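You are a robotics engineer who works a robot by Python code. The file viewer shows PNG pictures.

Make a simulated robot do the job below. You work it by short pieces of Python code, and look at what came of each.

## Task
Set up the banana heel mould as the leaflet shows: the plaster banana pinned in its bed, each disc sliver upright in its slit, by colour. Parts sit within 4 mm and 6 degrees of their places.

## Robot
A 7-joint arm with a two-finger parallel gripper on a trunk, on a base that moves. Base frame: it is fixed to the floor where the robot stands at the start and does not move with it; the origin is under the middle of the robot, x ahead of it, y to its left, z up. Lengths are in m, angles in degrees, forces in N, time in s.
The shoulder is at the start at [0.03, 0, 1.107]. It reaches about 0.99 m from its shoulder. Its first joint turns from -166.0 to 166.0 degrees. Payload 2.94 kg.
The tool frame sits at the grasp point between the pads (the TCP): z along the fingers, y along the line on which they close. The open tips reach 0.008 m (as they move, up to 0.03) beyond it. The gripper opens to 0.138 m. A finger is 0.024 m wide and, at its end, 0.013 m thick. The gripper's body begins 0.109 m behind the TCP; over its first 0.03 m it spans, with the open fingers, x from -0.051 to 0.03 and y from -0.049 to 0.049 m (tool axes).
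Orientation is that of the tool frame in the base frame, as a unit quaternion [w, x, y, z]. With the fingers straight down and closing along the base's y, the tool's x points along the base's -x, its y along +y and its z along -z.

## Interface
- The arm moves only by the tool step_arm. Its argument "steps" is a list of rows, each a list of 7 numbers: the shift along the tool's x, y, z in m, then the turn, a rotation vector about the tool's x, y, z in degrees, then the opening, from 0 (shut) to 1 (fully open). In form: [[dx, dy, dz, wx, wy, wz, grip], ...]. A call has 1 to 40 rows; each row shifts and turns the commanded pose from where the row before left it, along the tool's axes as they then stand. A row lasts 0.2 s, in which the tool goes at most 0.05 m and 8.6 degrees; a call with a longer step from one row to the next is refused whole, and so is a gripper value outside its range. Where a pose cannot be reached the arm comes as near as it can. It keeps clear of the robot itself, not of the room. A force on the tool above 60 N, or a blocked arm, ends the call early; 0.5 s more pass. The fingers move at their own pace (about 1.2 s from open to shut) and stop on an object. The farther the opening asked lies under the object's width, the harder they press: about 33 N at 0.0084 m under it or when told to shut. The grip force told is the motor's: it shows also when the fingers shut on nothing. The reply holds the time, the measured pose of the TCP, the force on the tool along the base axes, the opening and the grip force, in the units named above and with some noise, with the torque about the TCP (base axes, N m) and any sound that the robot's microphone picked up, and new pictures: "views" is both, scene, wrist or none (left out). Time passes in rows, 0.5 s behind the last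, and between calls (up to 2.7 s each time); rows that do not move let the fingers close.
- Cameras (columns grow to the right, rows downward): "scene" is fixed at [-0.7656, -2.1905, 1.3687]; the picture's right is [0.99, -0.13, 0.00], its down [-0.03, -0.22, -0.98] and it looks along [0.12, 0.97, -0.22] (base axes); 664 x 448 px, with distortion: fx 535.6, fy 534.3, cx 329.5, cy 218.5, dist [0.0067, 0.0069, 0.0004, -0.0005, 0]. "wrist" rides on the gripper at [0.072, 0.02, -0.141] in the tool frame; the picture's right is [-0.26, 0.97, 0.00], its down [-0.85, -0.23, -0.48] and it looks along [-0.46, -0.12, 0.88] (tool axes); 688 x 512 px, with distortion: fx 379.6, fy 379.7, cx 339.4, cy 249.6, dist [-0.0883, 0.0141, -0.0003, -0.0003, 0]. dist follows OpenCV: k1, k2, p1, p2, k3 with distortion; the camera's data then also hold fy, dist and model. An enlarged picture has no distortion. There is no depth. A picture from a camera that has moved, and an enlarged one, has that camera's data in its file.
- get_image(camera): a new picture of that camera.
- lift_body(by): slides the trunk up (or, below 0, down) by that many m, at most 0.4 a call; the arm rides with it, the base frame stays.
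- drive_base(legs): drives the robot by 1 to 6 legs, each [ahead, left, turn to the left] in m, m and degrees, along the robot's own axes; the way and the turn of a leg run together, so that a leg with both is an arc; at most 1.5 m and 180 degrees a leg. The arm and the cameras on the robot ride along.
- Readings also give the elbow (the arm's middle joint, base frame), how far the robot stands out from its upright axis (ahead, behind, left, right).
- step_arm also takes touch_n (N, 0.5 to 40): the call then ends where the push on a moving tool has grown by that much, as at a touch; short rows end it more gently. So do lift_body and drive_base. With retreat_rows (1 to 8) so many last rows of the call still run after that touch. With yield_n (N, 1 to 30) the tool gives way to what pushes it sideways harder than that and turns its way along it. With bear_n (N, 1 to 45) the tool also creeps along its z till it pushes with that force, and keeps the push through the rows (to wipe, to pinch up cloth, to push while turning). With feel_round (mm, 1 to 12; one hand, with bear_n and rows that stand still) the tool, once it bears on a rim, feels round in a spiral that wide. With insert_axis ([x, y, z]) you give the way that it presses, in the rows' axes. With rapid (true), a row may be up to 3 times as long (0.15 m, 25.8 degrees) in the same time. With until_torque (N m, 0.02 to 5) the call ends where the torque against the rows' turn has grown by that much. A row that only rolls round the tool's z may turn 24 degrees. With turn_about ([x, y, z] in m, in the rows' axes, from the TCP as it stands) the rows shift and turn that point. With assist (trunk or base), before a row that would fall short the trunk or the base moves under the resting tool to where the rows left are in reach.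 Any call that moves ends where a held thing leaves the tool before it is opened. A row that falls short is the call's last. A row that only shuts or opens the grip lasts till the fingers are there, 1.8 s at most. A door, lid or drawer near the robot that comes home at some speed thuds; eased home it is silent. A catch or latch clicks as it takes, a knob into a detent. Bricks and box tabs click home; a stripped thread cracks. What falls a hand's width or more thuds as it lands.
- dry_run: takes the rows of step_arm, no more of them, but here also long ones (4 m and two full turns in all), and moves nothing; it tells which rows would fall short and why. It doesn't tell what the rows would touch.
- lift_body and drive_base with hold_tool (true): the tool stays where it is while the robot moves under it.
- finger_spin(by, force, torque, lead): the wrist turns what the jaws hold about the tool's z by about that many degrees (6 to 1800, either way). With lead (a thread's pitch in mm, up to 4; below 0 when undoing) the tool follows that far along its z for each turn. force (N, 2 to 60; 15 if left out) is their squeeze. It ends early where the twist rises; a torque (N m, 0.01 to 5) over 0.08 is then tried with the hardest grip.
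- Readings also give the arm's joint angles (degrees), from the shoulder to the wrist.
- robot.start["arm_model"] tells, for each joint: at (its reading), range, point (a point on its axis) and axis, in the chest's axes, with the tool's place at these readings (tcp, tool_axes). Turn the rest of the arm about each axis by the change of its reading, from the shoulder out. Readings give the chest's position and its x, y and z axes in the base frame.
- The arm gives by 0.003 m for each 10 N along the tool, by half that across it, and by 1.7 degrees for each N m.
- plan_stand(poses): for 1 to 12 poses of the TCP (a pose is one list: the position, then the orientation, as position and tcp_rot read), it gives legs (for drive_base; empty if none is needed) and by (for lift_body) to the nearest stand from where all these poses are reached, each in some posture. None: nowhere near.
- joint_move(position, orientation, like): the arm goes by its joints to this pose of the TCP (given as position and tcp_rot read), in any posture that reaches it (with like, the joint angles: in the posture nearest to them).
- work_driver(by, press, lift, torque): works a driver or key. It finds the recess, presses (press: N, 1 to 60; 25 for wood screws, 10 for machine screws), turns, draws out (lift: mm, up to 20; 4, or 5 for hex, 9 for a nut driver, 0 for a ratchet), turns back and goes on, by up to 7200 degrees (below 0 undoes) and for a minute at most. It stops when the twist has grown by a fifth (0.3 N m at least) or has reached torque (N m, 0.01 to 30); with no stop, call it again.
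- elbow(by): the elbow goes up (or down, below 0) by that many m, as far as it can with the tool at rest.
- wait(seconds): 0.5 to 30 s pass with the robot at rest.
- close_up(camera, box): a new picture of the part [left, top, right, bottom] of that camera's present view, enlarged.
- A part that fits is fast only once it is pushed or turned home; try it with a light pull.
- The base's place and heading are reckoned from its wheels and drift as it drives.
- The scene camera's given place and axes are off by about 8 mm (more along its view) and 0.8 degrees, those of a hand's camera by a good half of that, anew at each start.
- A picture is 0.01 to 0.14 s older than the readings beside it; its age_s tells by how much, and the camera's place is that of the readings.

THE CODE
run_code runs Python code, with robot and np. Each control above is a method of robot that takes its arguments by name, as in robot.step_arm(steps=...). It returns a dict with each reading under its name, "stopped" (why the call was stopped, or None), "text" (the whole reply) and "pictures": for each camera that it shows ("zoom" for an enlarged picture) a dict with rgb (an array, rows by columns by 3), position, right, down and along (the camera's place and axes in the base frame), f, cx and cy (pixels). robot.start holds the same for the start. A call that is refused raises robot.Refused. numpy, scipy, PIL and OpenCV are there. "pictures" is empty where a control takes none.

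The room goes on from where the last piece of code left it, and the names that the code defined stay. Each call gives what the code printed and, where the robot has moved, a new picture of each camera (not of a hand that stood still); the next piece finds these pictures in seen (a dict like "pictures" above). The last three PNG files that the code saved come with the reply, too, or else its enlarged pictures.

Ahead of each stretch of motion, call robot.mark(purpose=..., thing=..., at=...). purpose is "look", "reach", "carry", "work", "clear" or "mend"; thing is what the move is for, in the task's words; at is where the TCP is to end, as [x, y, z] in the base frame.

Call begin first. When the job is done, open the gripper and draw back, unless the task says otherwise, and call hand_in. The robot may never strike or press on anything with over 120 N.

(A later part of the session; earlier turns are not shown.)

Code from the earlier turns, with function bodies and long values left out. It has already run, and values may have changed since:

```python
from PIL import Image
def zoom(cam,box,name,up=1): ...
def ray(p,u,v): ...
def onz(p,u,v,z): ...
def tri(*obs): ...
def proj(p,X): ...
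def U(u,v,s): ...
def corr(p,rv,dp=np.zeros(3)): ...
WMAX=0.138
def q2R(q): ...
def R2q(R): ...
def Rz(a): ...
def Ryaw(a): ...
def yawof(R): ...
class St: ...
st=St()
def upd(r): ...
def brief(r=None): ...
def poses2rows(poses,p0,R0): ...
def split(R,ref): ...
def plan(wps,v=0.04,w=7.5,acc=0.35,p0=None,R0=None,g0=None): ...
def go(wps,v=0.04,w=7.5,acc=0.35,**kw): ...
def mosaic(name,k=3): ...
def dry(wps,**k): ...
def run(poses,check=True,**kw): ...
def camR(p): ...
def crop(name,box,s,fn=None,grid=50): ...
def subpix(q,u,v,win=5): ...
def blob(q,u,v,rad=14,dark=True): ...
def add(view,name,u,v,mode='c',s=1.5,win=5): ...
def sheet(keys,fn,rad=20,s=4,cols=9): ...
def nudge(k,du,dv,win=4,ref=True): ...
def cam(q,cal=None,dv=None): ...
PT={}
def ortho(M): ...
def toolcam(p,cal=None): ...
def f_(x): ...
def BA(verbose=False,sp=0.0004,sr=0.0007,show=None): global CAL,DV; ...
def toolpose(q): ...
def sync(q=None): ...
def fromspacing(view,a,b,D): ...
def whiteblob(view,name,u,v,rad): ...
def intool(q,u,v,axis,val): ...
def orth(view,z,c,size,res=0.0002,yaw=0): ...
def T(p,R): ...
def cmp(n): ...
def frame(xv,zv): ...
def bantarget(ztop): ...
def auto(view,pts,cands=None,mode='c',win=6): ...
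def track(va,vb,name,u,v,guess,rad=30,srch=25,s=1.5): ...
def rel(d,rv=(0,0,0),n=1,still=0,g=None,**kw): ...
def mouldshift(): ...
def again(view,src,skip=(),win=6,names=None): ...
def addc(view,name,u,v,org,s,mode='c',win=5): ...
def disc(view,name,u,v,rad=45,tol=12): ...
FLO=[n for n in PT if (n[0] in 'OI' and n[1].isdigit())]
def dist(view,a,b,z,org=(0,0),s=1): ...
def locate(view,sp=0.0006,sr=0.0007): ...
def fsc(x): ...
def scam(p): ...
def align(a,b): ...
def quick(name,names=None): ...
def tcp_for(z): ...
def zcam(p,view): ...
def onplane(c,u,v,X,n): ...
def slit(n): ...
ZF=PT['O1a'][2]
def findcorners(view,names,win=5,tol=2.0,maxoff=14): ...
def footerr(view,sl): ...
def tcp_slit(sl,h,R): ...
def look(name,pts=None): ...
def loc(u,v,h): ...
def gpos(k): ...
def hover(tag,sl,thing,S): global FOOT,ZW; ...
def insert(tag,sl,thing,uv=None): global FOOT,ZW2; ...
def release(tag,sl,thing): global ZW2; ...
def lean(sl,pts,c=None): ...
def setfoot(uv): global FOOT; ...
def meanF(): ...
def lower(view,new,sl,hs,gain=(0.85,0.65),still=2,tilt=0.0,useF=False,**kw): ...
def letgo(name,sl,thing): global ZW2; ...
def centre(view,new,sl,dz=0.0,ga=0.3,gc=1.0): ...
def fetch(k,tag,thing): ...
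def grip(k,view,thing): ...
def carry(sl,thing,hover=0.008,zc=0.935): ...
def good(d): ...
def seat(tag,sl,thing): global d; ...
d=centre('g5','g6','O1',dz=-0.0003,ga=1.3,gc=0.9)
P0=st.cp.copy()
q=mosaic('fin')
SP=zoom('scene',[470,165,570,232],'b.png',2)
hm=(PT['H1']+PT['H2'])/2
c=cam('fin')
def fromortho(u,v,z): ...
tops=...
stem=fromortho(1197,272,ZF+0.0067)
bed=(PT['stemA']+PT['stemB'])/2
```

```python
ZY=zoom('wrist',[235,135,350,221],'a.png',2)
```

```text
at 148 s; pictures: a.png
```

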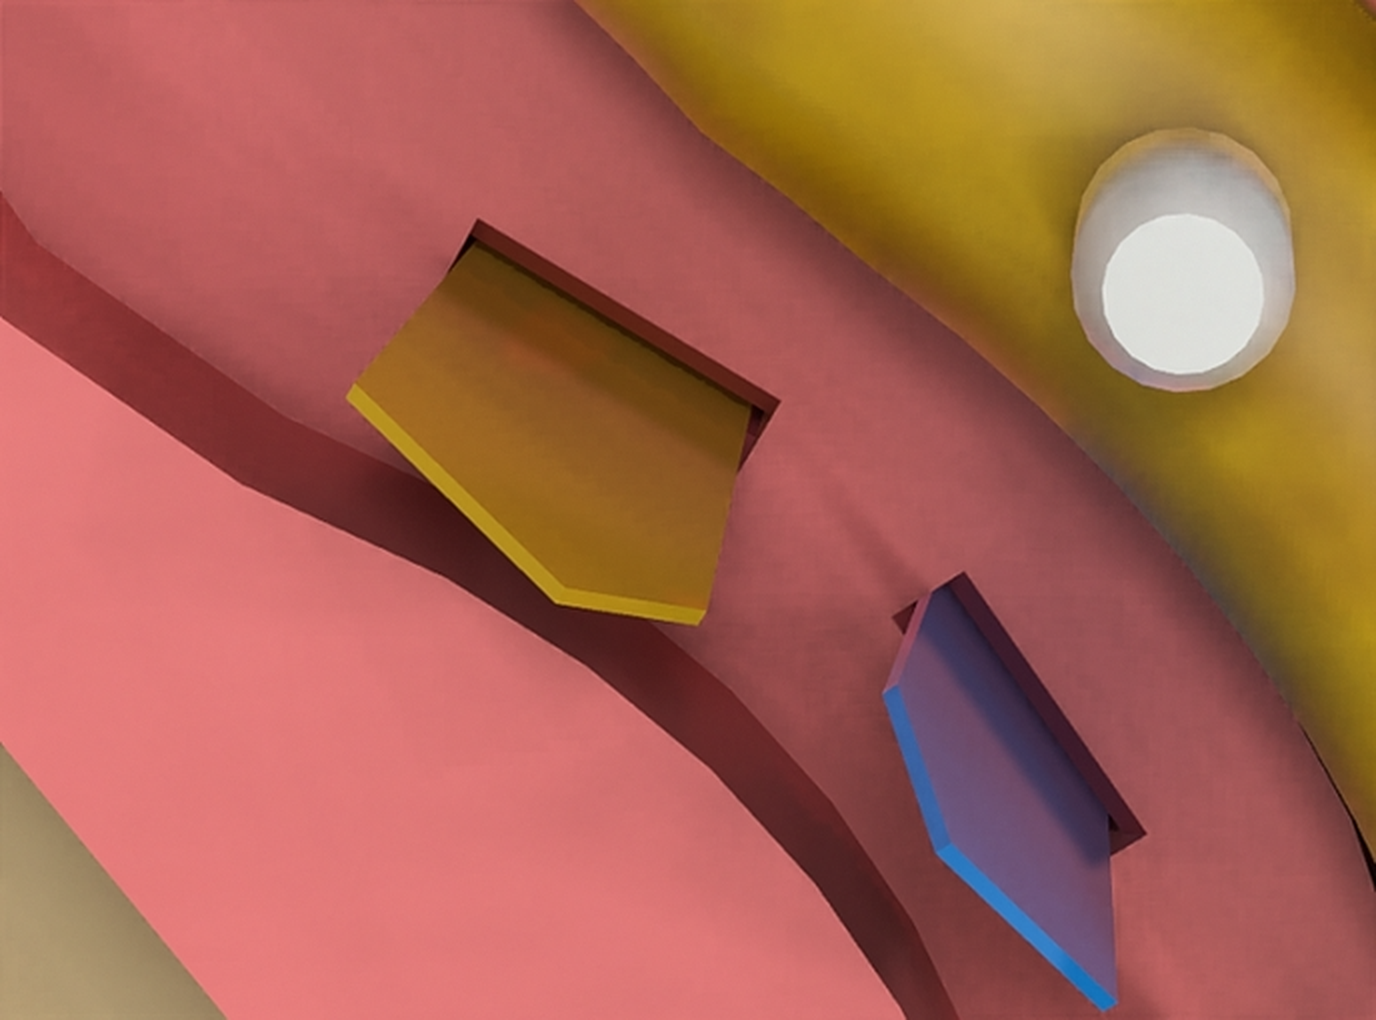

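```python
lean('I3',[(350,391,26.8),(558,596,37.7),(702,618,30.0),(477,218,0),(781,402,0)],zcam(ZY,'fin'))
```

```text
I3 [-13.75   3.11  26.83] lean 5.3 deg
I3 [ 3.7   4.1  37.73] lean 5.3 deg
I3 [12.86  3.22 30.03] lean 4.9 deg
I3 [-12.14  -3.21   0.03] lean -38.2 deg
I3 [12.31 -3.16  0.03] lean -37.7 deg
at 148 s; pictures: none, as the robot has not moved
```

```python
ZG4=zoom('wrist',[290,55,405,141],'a.png',2)
ZB1=zoom('wrist',[325,175,440,261],'b.png',2)
```

```text
at 148 s; pictures: a.png, b.png
```

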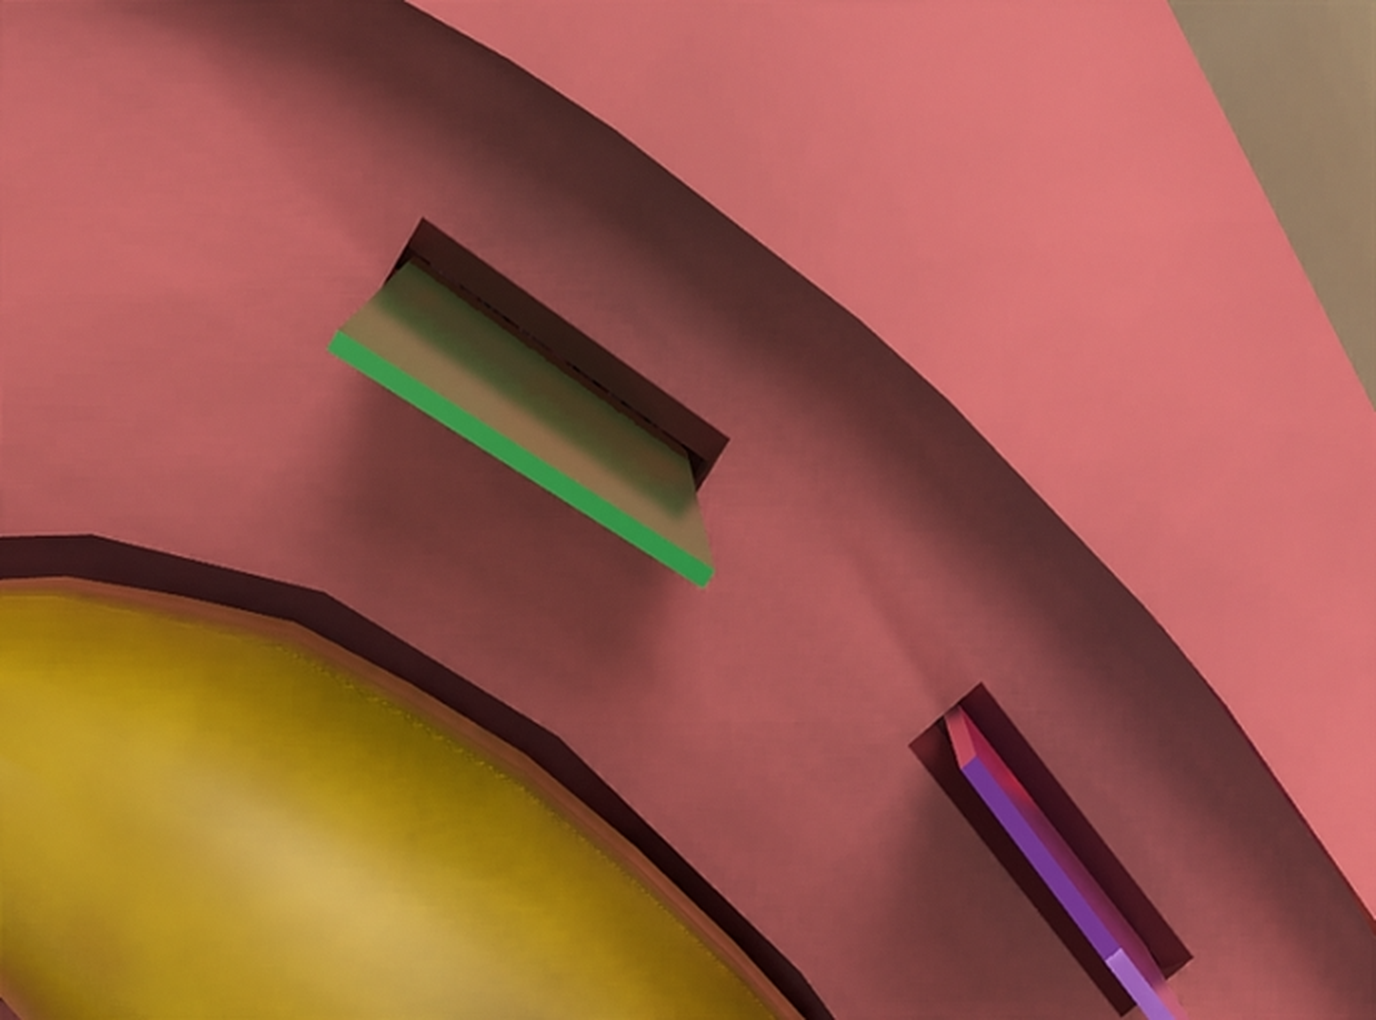

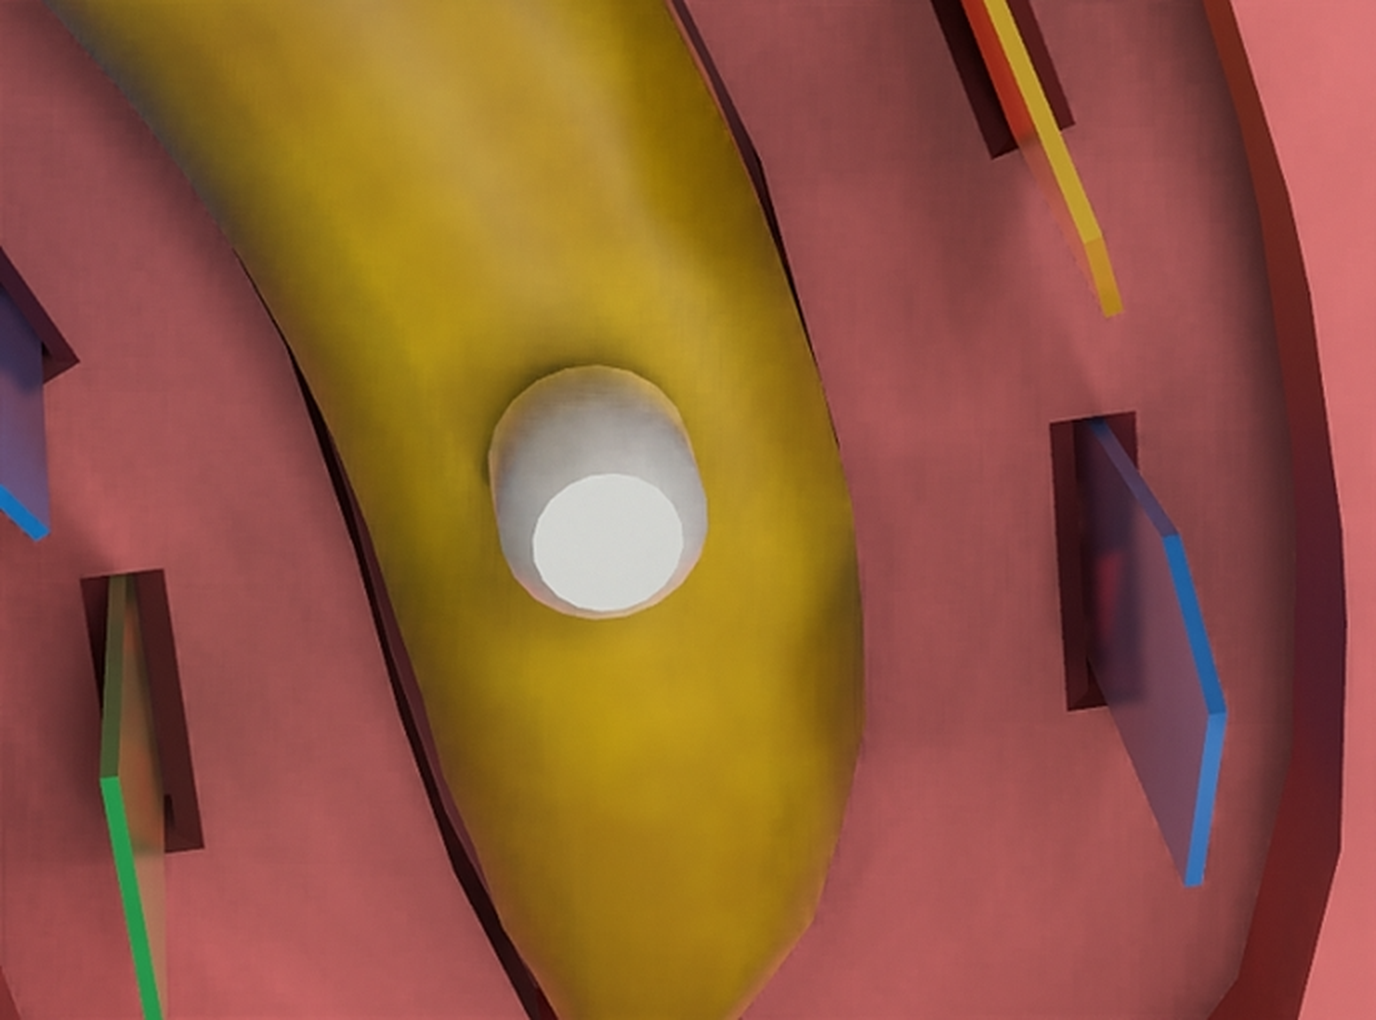

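```python
lean('O4',[(333,339,35.9),(710,579,27.8),(422,217,0),(730,439,0)],zcam(ZG4,'fin'))
lean('O1',[(1172,537,24.3),(1218,713,36.8),(1194,886,25.8),(1050,423,0),(1136,411,0)],zcam(ZB1,'fin'))
FOOT=np.array([-0.0005,0.0006,0.0585]);sync('fin')
ce,e,L,_=slit('I3');y=np.degrees(np.arctan2(e[1],e[0]));G=tcp_slit('I3',-0.010,Ryaw(y))
robot.mark(purpose='mend',thing='yellow disc sliver',at=list(map(float,G)))
ps=plan([(G+[0,0,0.055],y-3,0.022),(G+[0,0,0.032],y,0.020)],v=0.03,acc=0.3)
ps+=[(G+[0,0,z],ps[-1][1],ps[-1][2]) for z in (0.027,0.024)]
run(ps);look('h1');footerr('h1','I3')
def lower_open(view,new,sl,hs,gain=(0.85,0.65)):
    d=footerr(view,sl);ce,e,L,_=slit(sl);n=np.array([e[1],-e[0],0]);sync(view)
    P0=st.cp-(e*d[0]+n*d[1])*np.array([gain[0],gain[1],0])
    ps=[(P0+[0,0,h-d[2]],st.cR,st.g) for h in hs]
    run(ps+[ps[-1]]);look(new);return footerr(new,sl)
d=lower_open('h1','h2','I3',[0.008,0.001,-0.005,-0.0085,-0.0098])
ZW2=zoom('wrist',[275,180,400,273],'a.png',1.5)
```

```text
O4 [-13.32   2.87  35.93] lean 3.7 deg
O4 [13.3   2.36 27.83] lean 3.9 deg
O4 [-12.19  -3.2    0.03] lean -38.1 deg
O4 [12.19 -3.19  0.03] lean -38.0 deg
O1 [-13.07  -1.16  24.31] lean -2.1 deg
O1 [-5.39 -1.46 36.81] lean -1.9 deg
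O1 [14.31 -1.34 25.81] lean -2.3 deg
O1 [-12.13   3.08   0.01] lean 36.9 deg
O1 [-12.14  -3.35   0.01] lean -39.5 deg
sync: pose [ 0.4386 -0.0111  1.0005] yaw 74.78 z [ 0.0012  0.0067 -1.    ] off cmd mm [-1.41 -1.13  0.53] off reading [-0.61  0.77  0.83]
t 150.3 pos [0.4821, -0.0234, 0.8988] yaw 117.33 z [-0.0048 -0.0041 -1.    ] F [0.1, -0.5, -0.2] T [0.01, 0.01, -0.05] w 0.0207 gf 0.0 stop None
   q [44.5, 39.7, 53.9, 111.1, -41.5, 51.5, -86.2] chest [-0.0001, -0.0001, 1.1058]
   rows 11 err mm [ 0.1528 -0.0656 -1.7915] ["joints allow a turn about the tool's z of: [340.0, -100.0]"]
mosaic h1 pose spread [0. 0. 0.] 2.220446049250313e-16 
h1 corners 15 offset [2.7 1.6]
locate h1 15 rms 0.68 dv [ 0.34  0.02 -0.34] [-0.016  0.    -0.037] tool-cmd mm [ 0.09 -0.07 -1.12] [-0.07  0.17 -0.07]
foot vs slit: along -0.08 across -0.14 height 12.89 mm; yaw -0.07; lean along -0.02 across 0.19
foot vs slit: along -0.08 across -0.14 height 12.89 mm; yaw -0.07; lean along -0.02 across 0.19
sync: pose [ 0.482  -0.0234  0.8995] yaw 117.31 z [-0.003  -0.0012 -1.    ] off cmd mm [ 0.09 -0.07 -1.12] off reading [-0.06 -0.    0.67]
t 151.7 pos [0.484, -0.0235, 0.8769] yaw 117.74 z [-0.0031 -0.0051 -1.    ] F [0.8, -0.2, 0.0] T [0.02, 0.01, -0.01] w 0.0207 gf 0.0 stop None
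   q [42.7, 41.8, 51.5, 111.4, -43.9, 49.1, -85.0] chest [-0.0001, -0.0001, 1.1058]
   rows 6 err mm [ 1.8883 -0.1851  0.1109] ["joints allow a turn about the tool's z of: [340.0, -100.0]"]
mosaic h2 pose spread [0. 0. 0.] 2.220446049250313e-16 
h2 corners 17 offset [-0.  -5.9]
locate h2 17 rms 0.56 dv [-0.07  0.69  0.85] [0.008 0.    0.009] tool-cmd mm [1.19 0.06 0.32] [-0.12 -0.01  0.43]
foot vs slit: along -0.66 across 1.00 height -9.48 mm; yaw 0.37; lean along 0.10 across 0.23
at 152 s; pictures: scene, wrist, a.png
```

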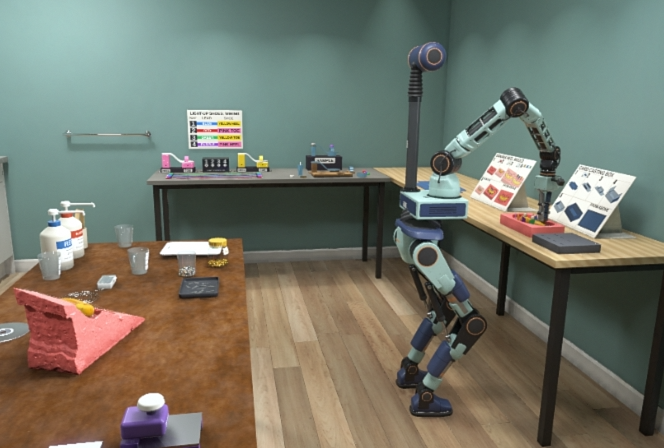

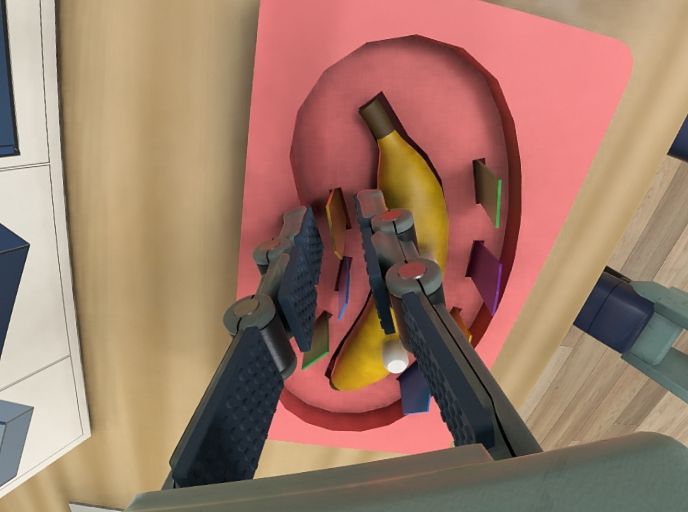

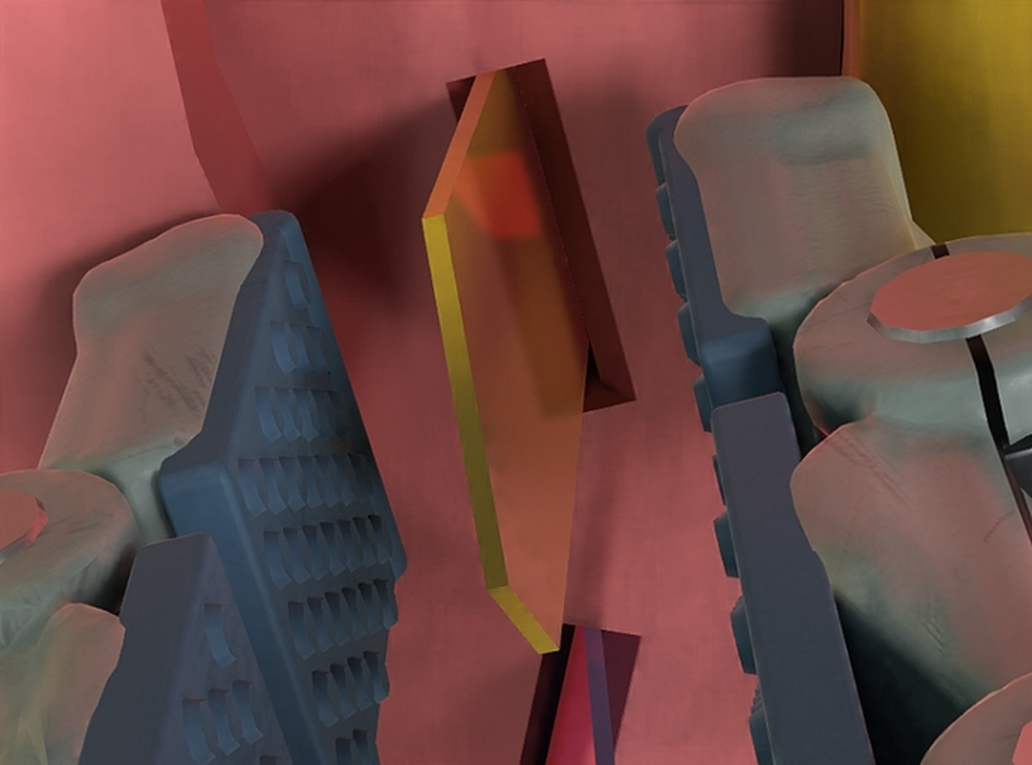

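```python
robot.mark(purpose='mend',thing='yellow disc sliver',at=list(map(float,st.cp)))
d=centre('h2','h3','I3',dz=0,ga=0.3,gc=1.0)
Z=zoom('wrist',[275,180,400,273],'a.png',2)
```

```text
foot vs slit: along -0.66 across 1.00 height -9.48 mm; yaw 0.37; lean along 0.10 across 0.23
t 152.4 pos [0.4823, -0.0243, 0.8765] yaw 117.74 z [-0.0031 -0.0051 -1.    ] F [-0.3, 0.2, 0.4] T [-0.02, 0.03, 0.01] w 0.0207 gf 0.1 stop None
   q [42.9, 41.7, 51.5, 111.6, -43.9, 49.0, -85.0] chest [-0.0001, -0.0001, 1.1058]
   rows 3 err mm [ 1.1648 -0.7024 -0.2891] ['mean force: [0.51, 0.2, 0.0]', "joints allow a turn about the tool's z of: [340.0, -100.0]"]
mosaic h3 pose spread [0. 0. 0.] 1.6653345369377348e-16 
h3 corners 18 offset [-0.1 -0.8]
locate h3 18 rms 0.57 dv [ 0.2  -0.1   0.41] [-0.003 -0.001  0.025] tool-cmd mm [ 1.08 -0.57  0.22] [-0.09 -0.03  0.45]
foot vs slit: along -0.95 across -0.35 height -9.58 mm; yaw 0.38; lean along 0.08 across 0.20
at 152 s; pictures: scene, wrist, a.png
```

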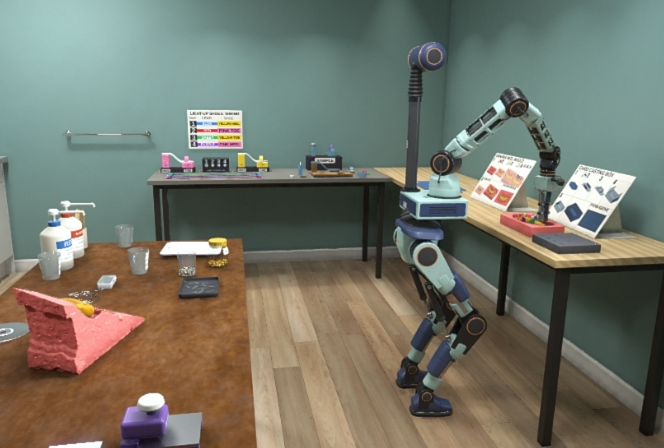

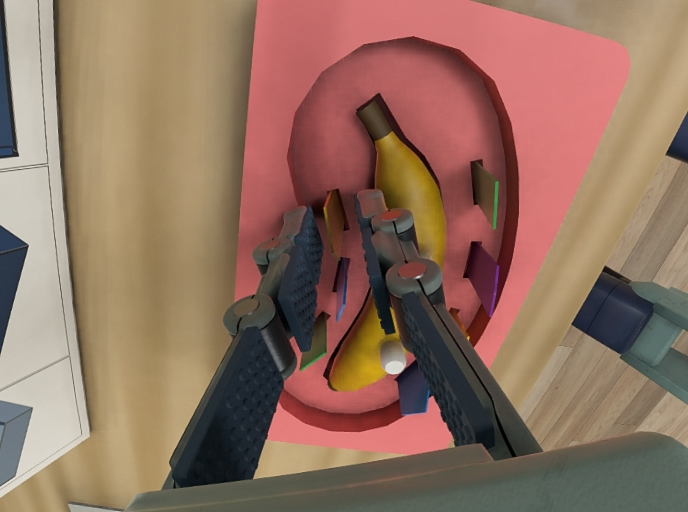

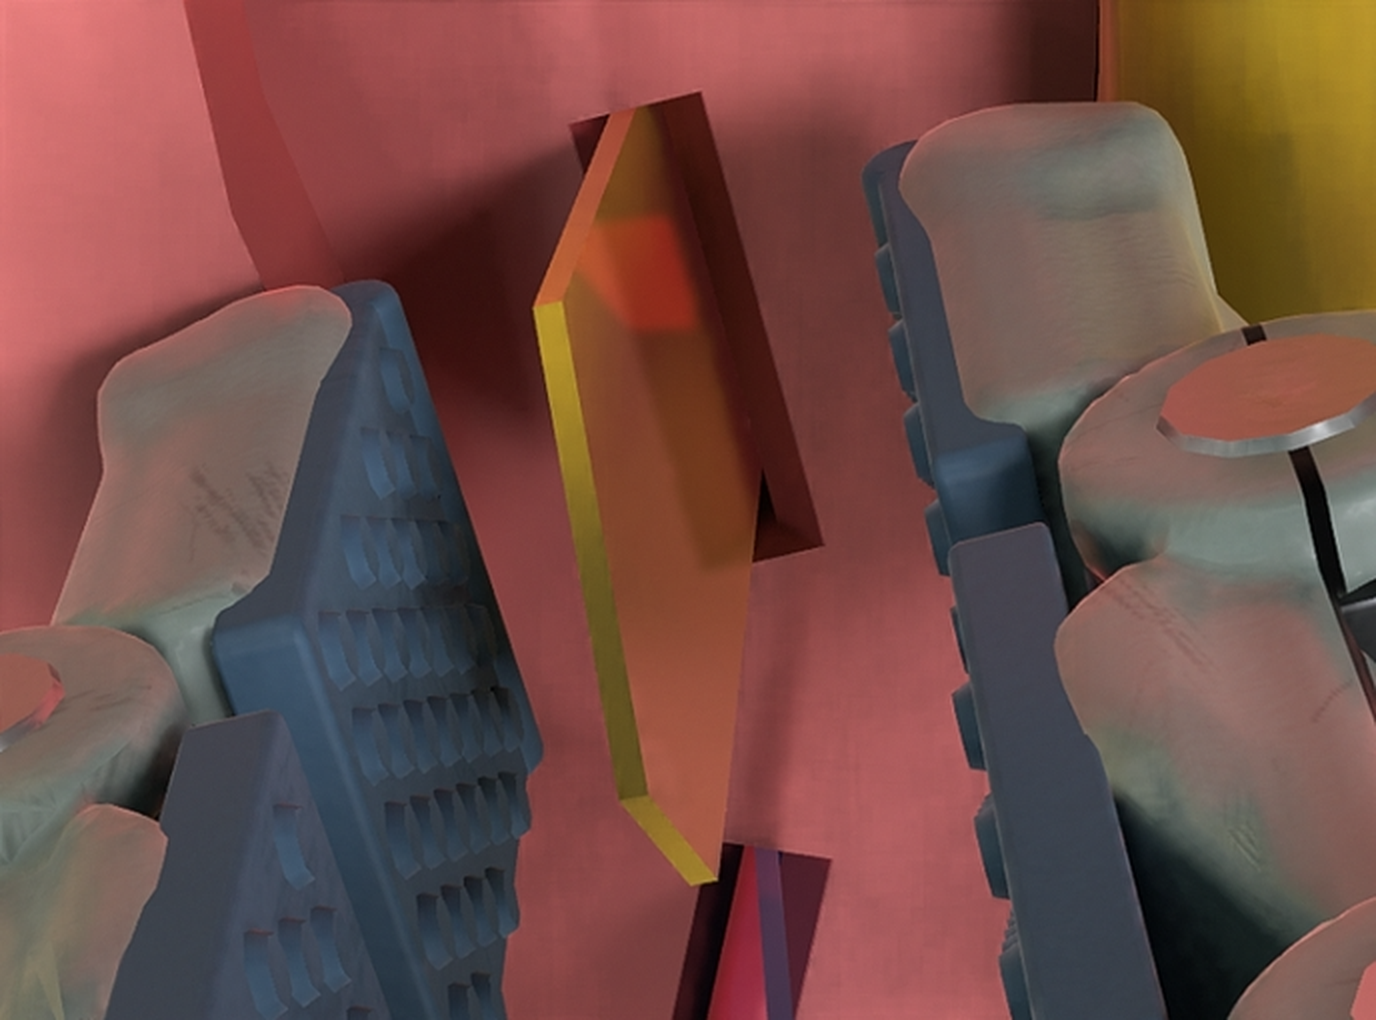

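```python
run([(st.cp,st.cR,0.0)]*2)
look('h4');footerr('h4','I3')
Z=zoom('wrist',[275,180,400,273],'a.png',2)
```

```text
t 153.4 pos [0.4822, -0.0243, 0.8765] yaw 117.74 z [-0.0031 -0.0051 -1.    ] F [-0.1, 0.5, -0.2] T [0.0, 0.02, 0.0] w 0.0011 gf 28.5 stop None
   q [42.9, 41.7, 51.5, 111.6, -43.9, 49.0, -85.0] chest [-0.0001, -0.0001, 1.1058]
   rows 2 err mm [ 1.0648 -0.7024 -0.2891] ['mean force: [-0.06, 0.21, -0.1]', "joints allow a turn about the tool's z of: [340.0, -100.0]"]
mosaic h4 pose spread [0. 0. 0.] 1.1102230246251565e-16 
h4 corners 10 offset [-0.9  0. ]
locate h4 10 rms 0.51 dv [ 0.11 -0.21  0.29] [0.004 0.    0.009] tool-cmd mm [ 0.99 -0.57  0.21] [-0.08 -0.03  0.43]
foot vs slit: along -0.90 across -0.43 height -9.59 mm; yaw 0.37; lean along 0.07 across 0.20
at 153 s; pictures: scene, wrist, a.png
```

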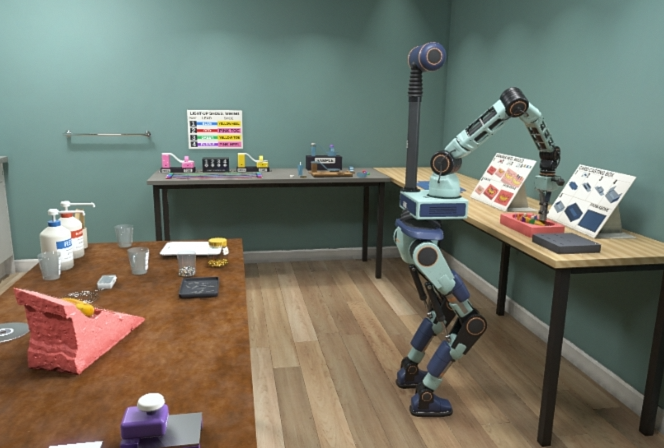

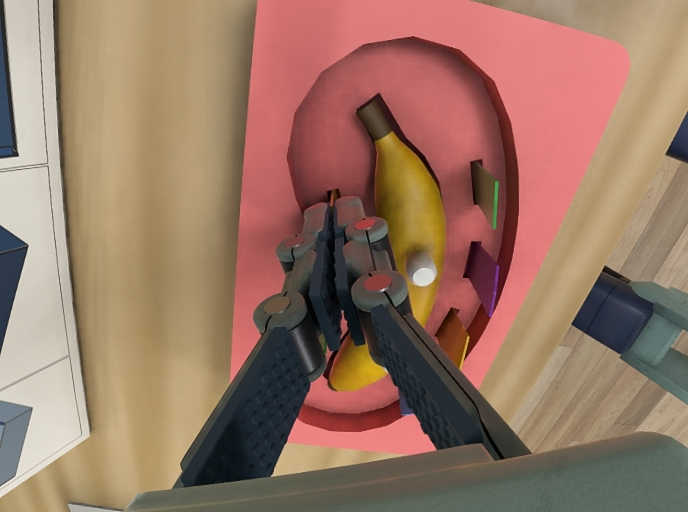

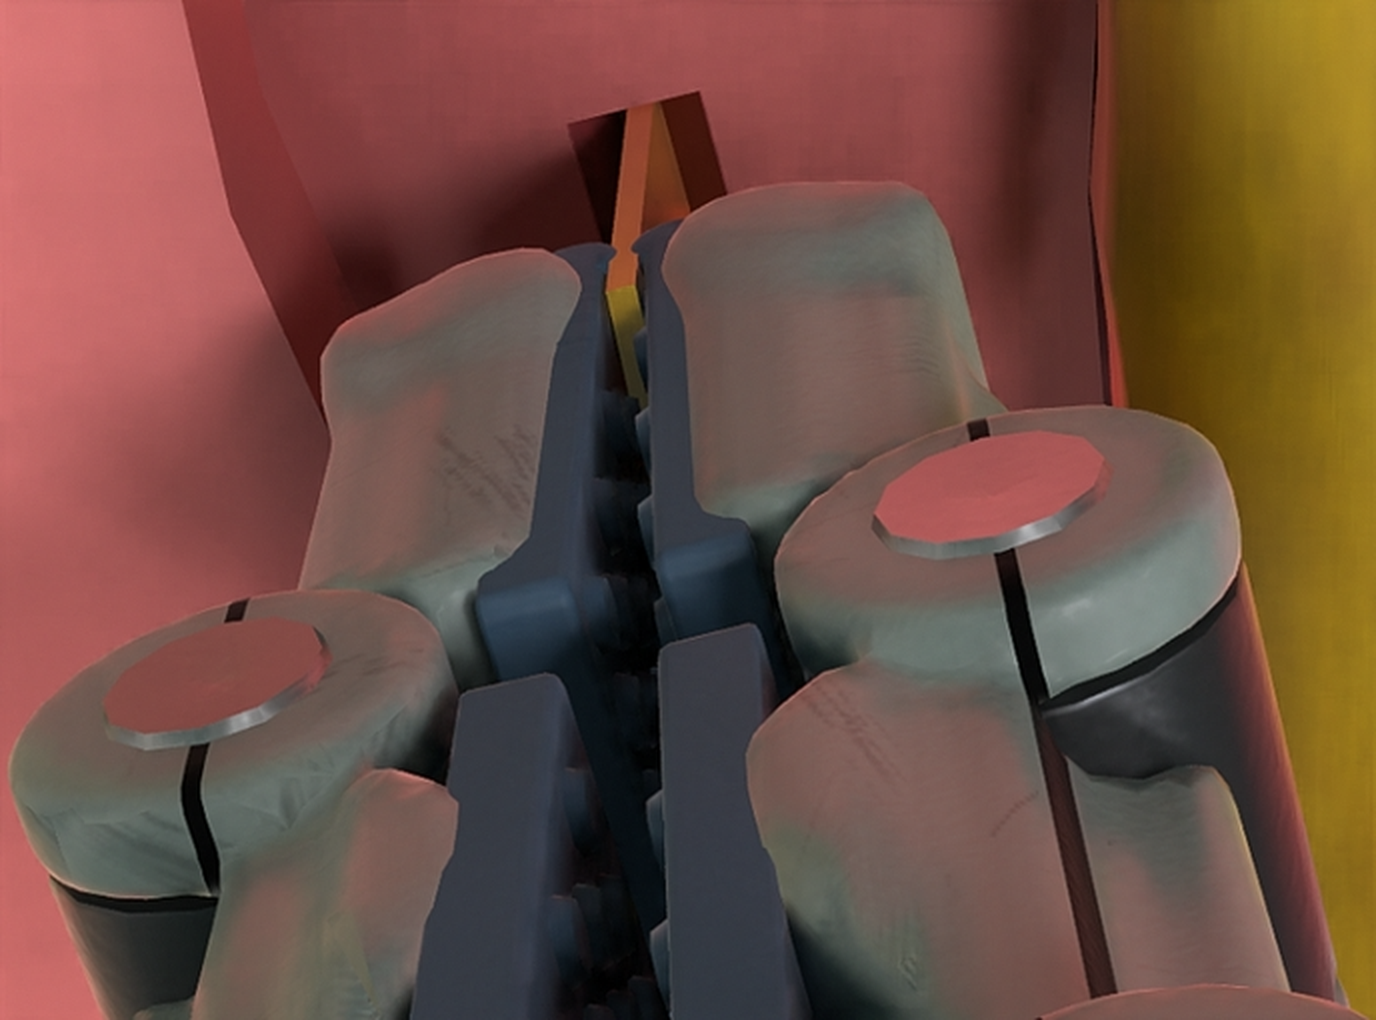

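```python
letgo('h5','I3','yellow disc sliver')
```

```text
t 154.0 pos [0.4822, -0.0243, 0.8765] yaw 117.74 z [-0.0031 -0.0051 -1.    ] F [0.0, 0.1, -0.3] T [0.0, 0.01, -0.02] w 0.0203 gf 0.1 stop None
   q [42.9, 41.7, 51.5, 111.6, -43.9, 49.0, -85.0] chest [-0.0001, -0.0001, 1.1058]
   rows 1 err mm [ 1.0648 -0.7024 -0.2891] ['mean force: [0.02, -0.02, -0.33]', "joints allow a turn about the tool's z of: [340.0, -100.0]"]
mosaic h5 pose spread [0. 0. 0.] 1.6653345369377348e-16 
h5 corners 18 offset [-0.5 -0.6]
locate h5 18 rms 0.46 dv [ 0.15 -0.2   0.46] [-0.006 -0.003  0.011] tool-cmd mm [ 1.04 -0.58  0.26] [-0.09 -0.03  0.43]
foot vs slit: along -0.93 across -0.39 height -9.54 mm; yaw 0.37; lean along 0.08 across 0.20
at 154 s; pictures: scene, wrist, a.png
```

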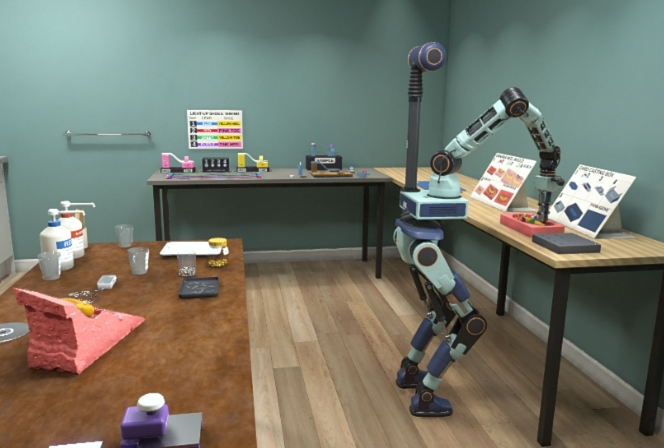

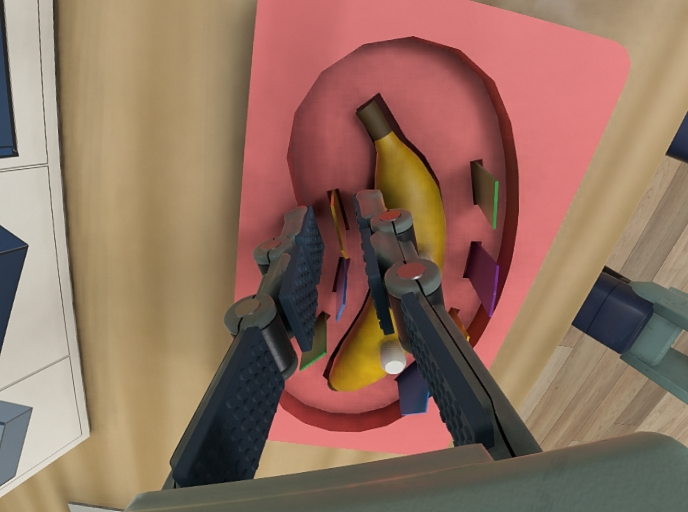

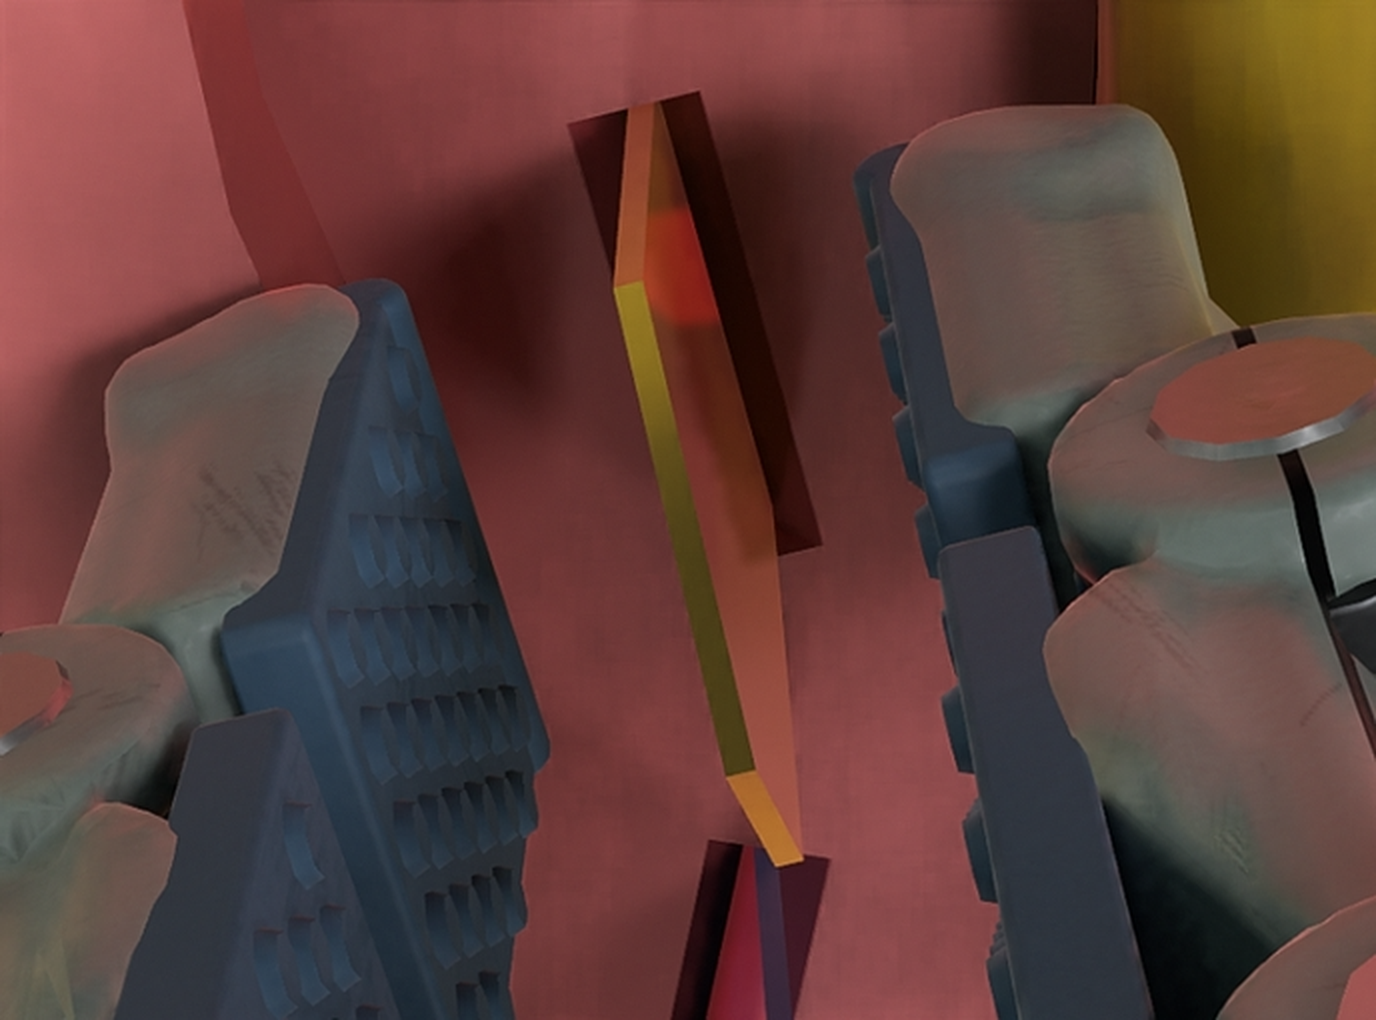

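```python
lean('I3',[(629,285,26.8),(741,773,37.7),(790,863,30.0)])
r=robot.wait(seconds=6)
Z=zoom('wrist',[275,180,400,273],'a.png',2)
Z2=zoom('wrist',[425,145,550,238],'b.png',2)
```

```text
I3 [-13.74  -0.55  26.83] lean -0.9 deg
I3 [ 3.86 -0.65 37.73] lean -0.8 deg
I3 [12.75 -0.69 30.03] lean -1.1 deg
at 160 s; pictures: scene, wrist, a.png, b.png
```

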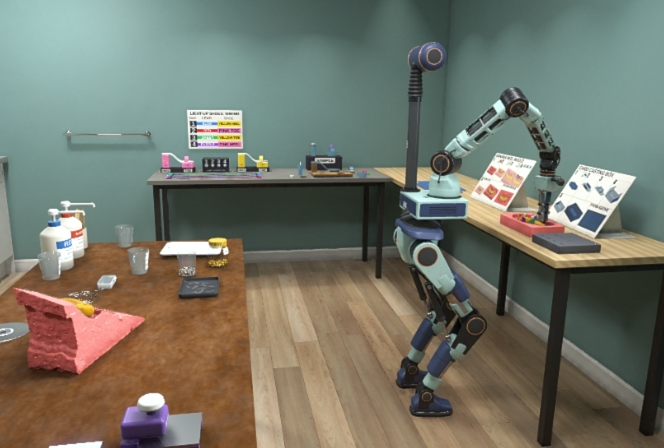

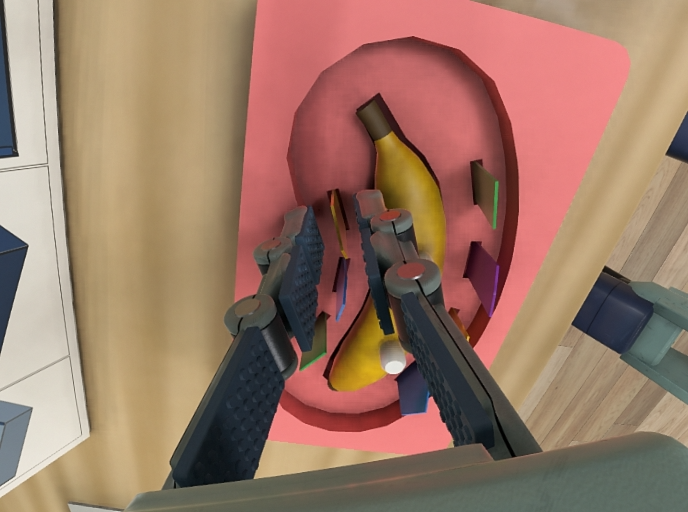

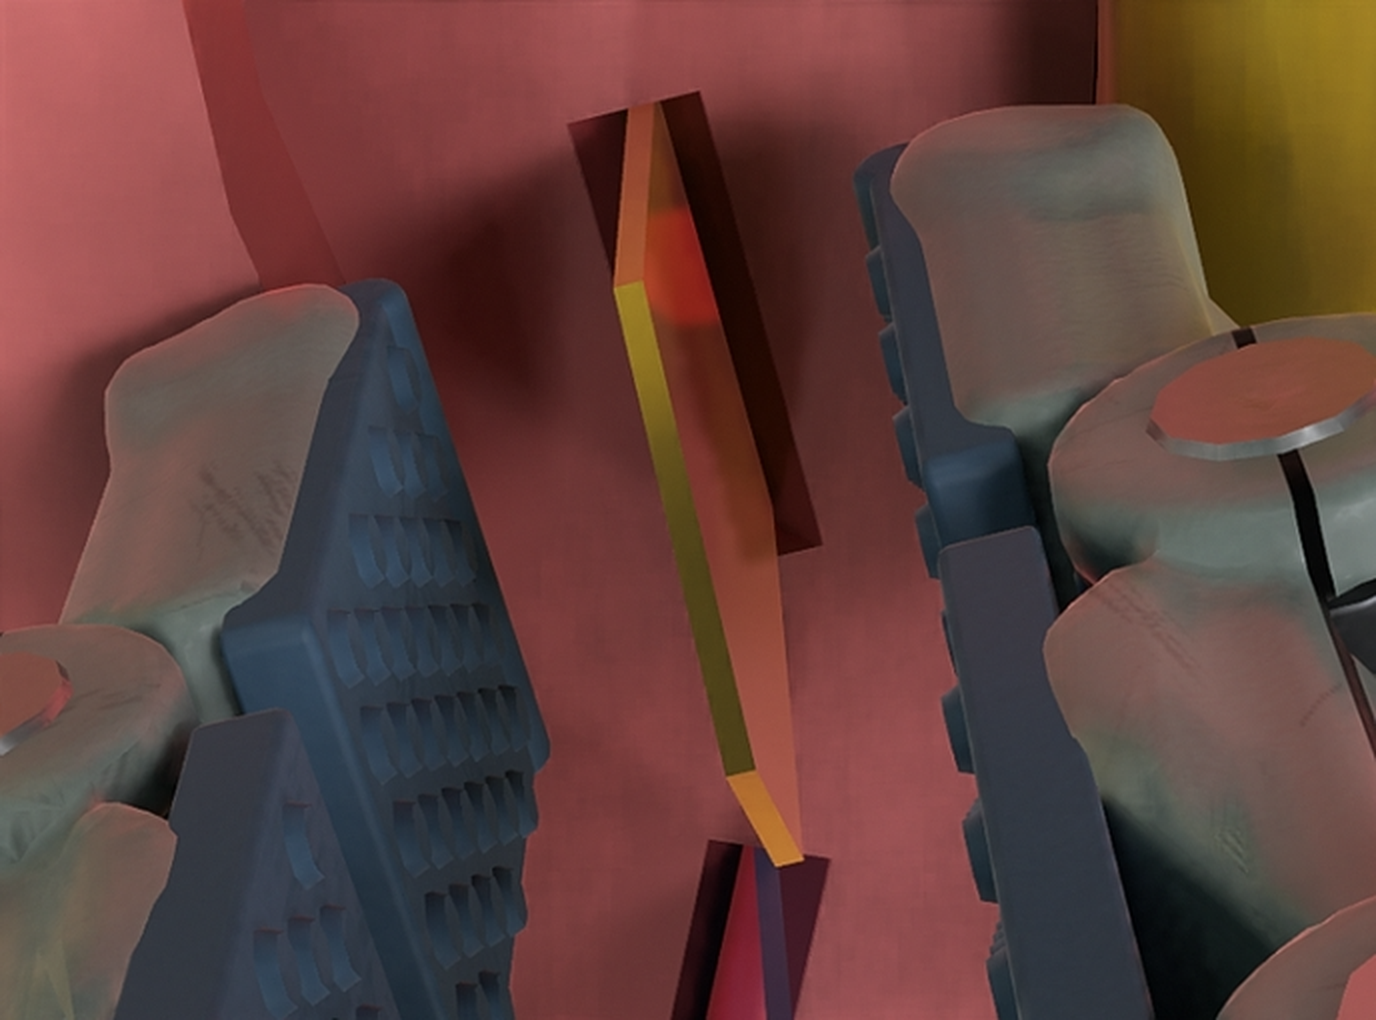

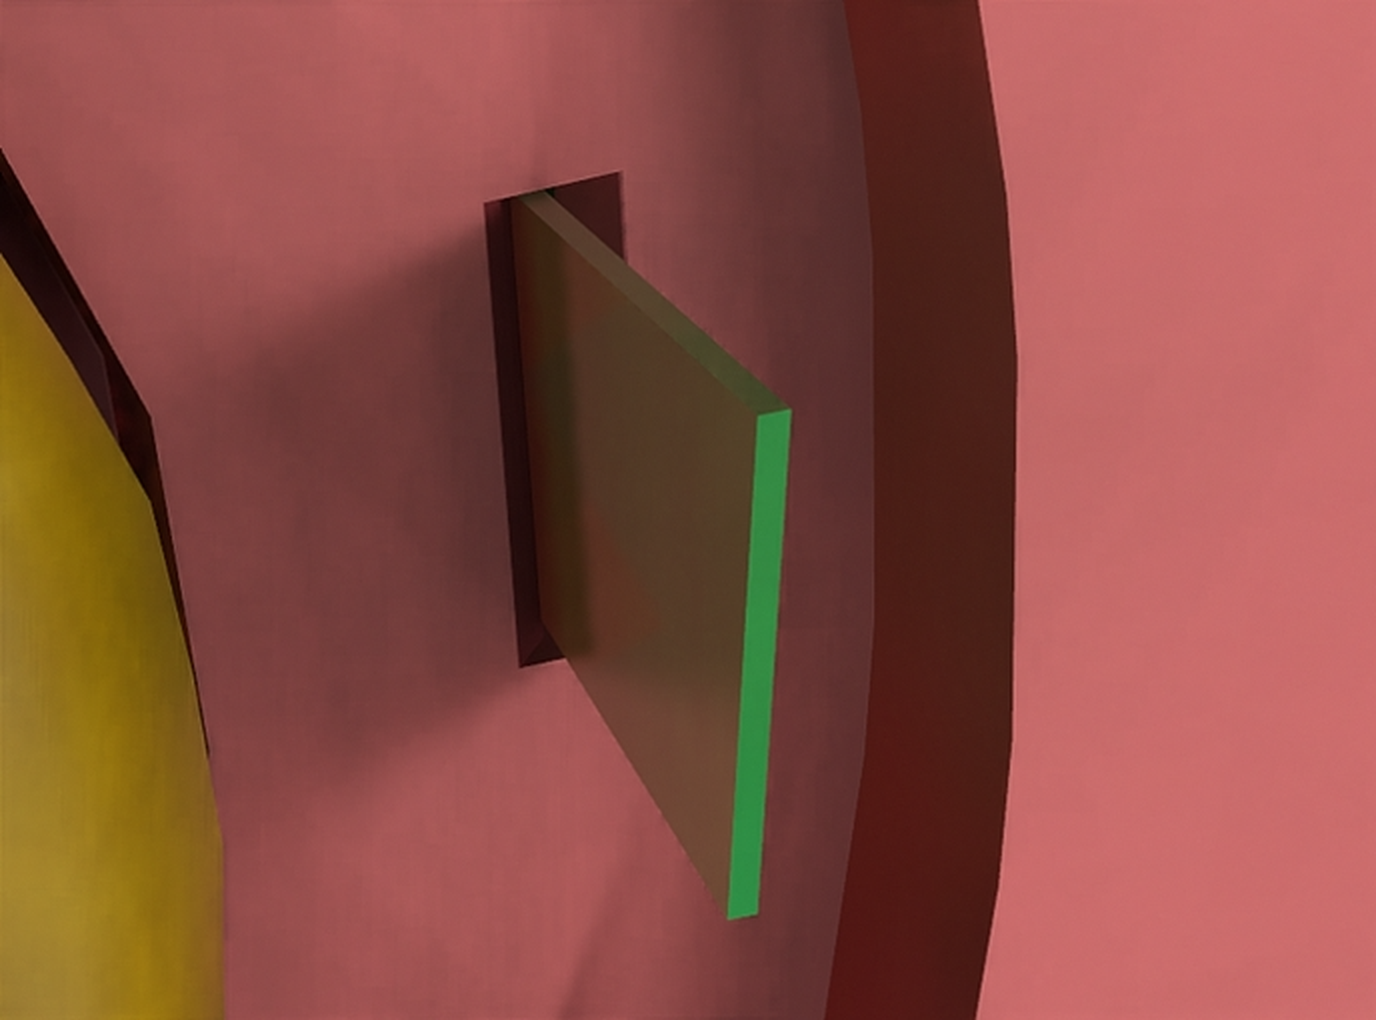

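```python
c=zcam(Z2,'h5')
lean('O4',[(774,412,27.8),(743,916,35.9)],c)
lean('O4',[(774,412,35.9),(743,916,27.8)],c)
Za=zoom('wrist',[425,232,550,325],'a.png',2)
Zb=zoom('wrist',[270,285,395,378],'b.png',2)
```

```text
O4 [-9.96  0.05 27.83] lean 0.1 deg
O4 [ 8.76  5.13 35.93] lean 7.0 deg
O4 [-13.34   2.95  35.93] lean 3.8 deg
O4 [13.33  2.35 27.83] lean 3.8 deg
at 160 s; pictures: a.png, b.png
```

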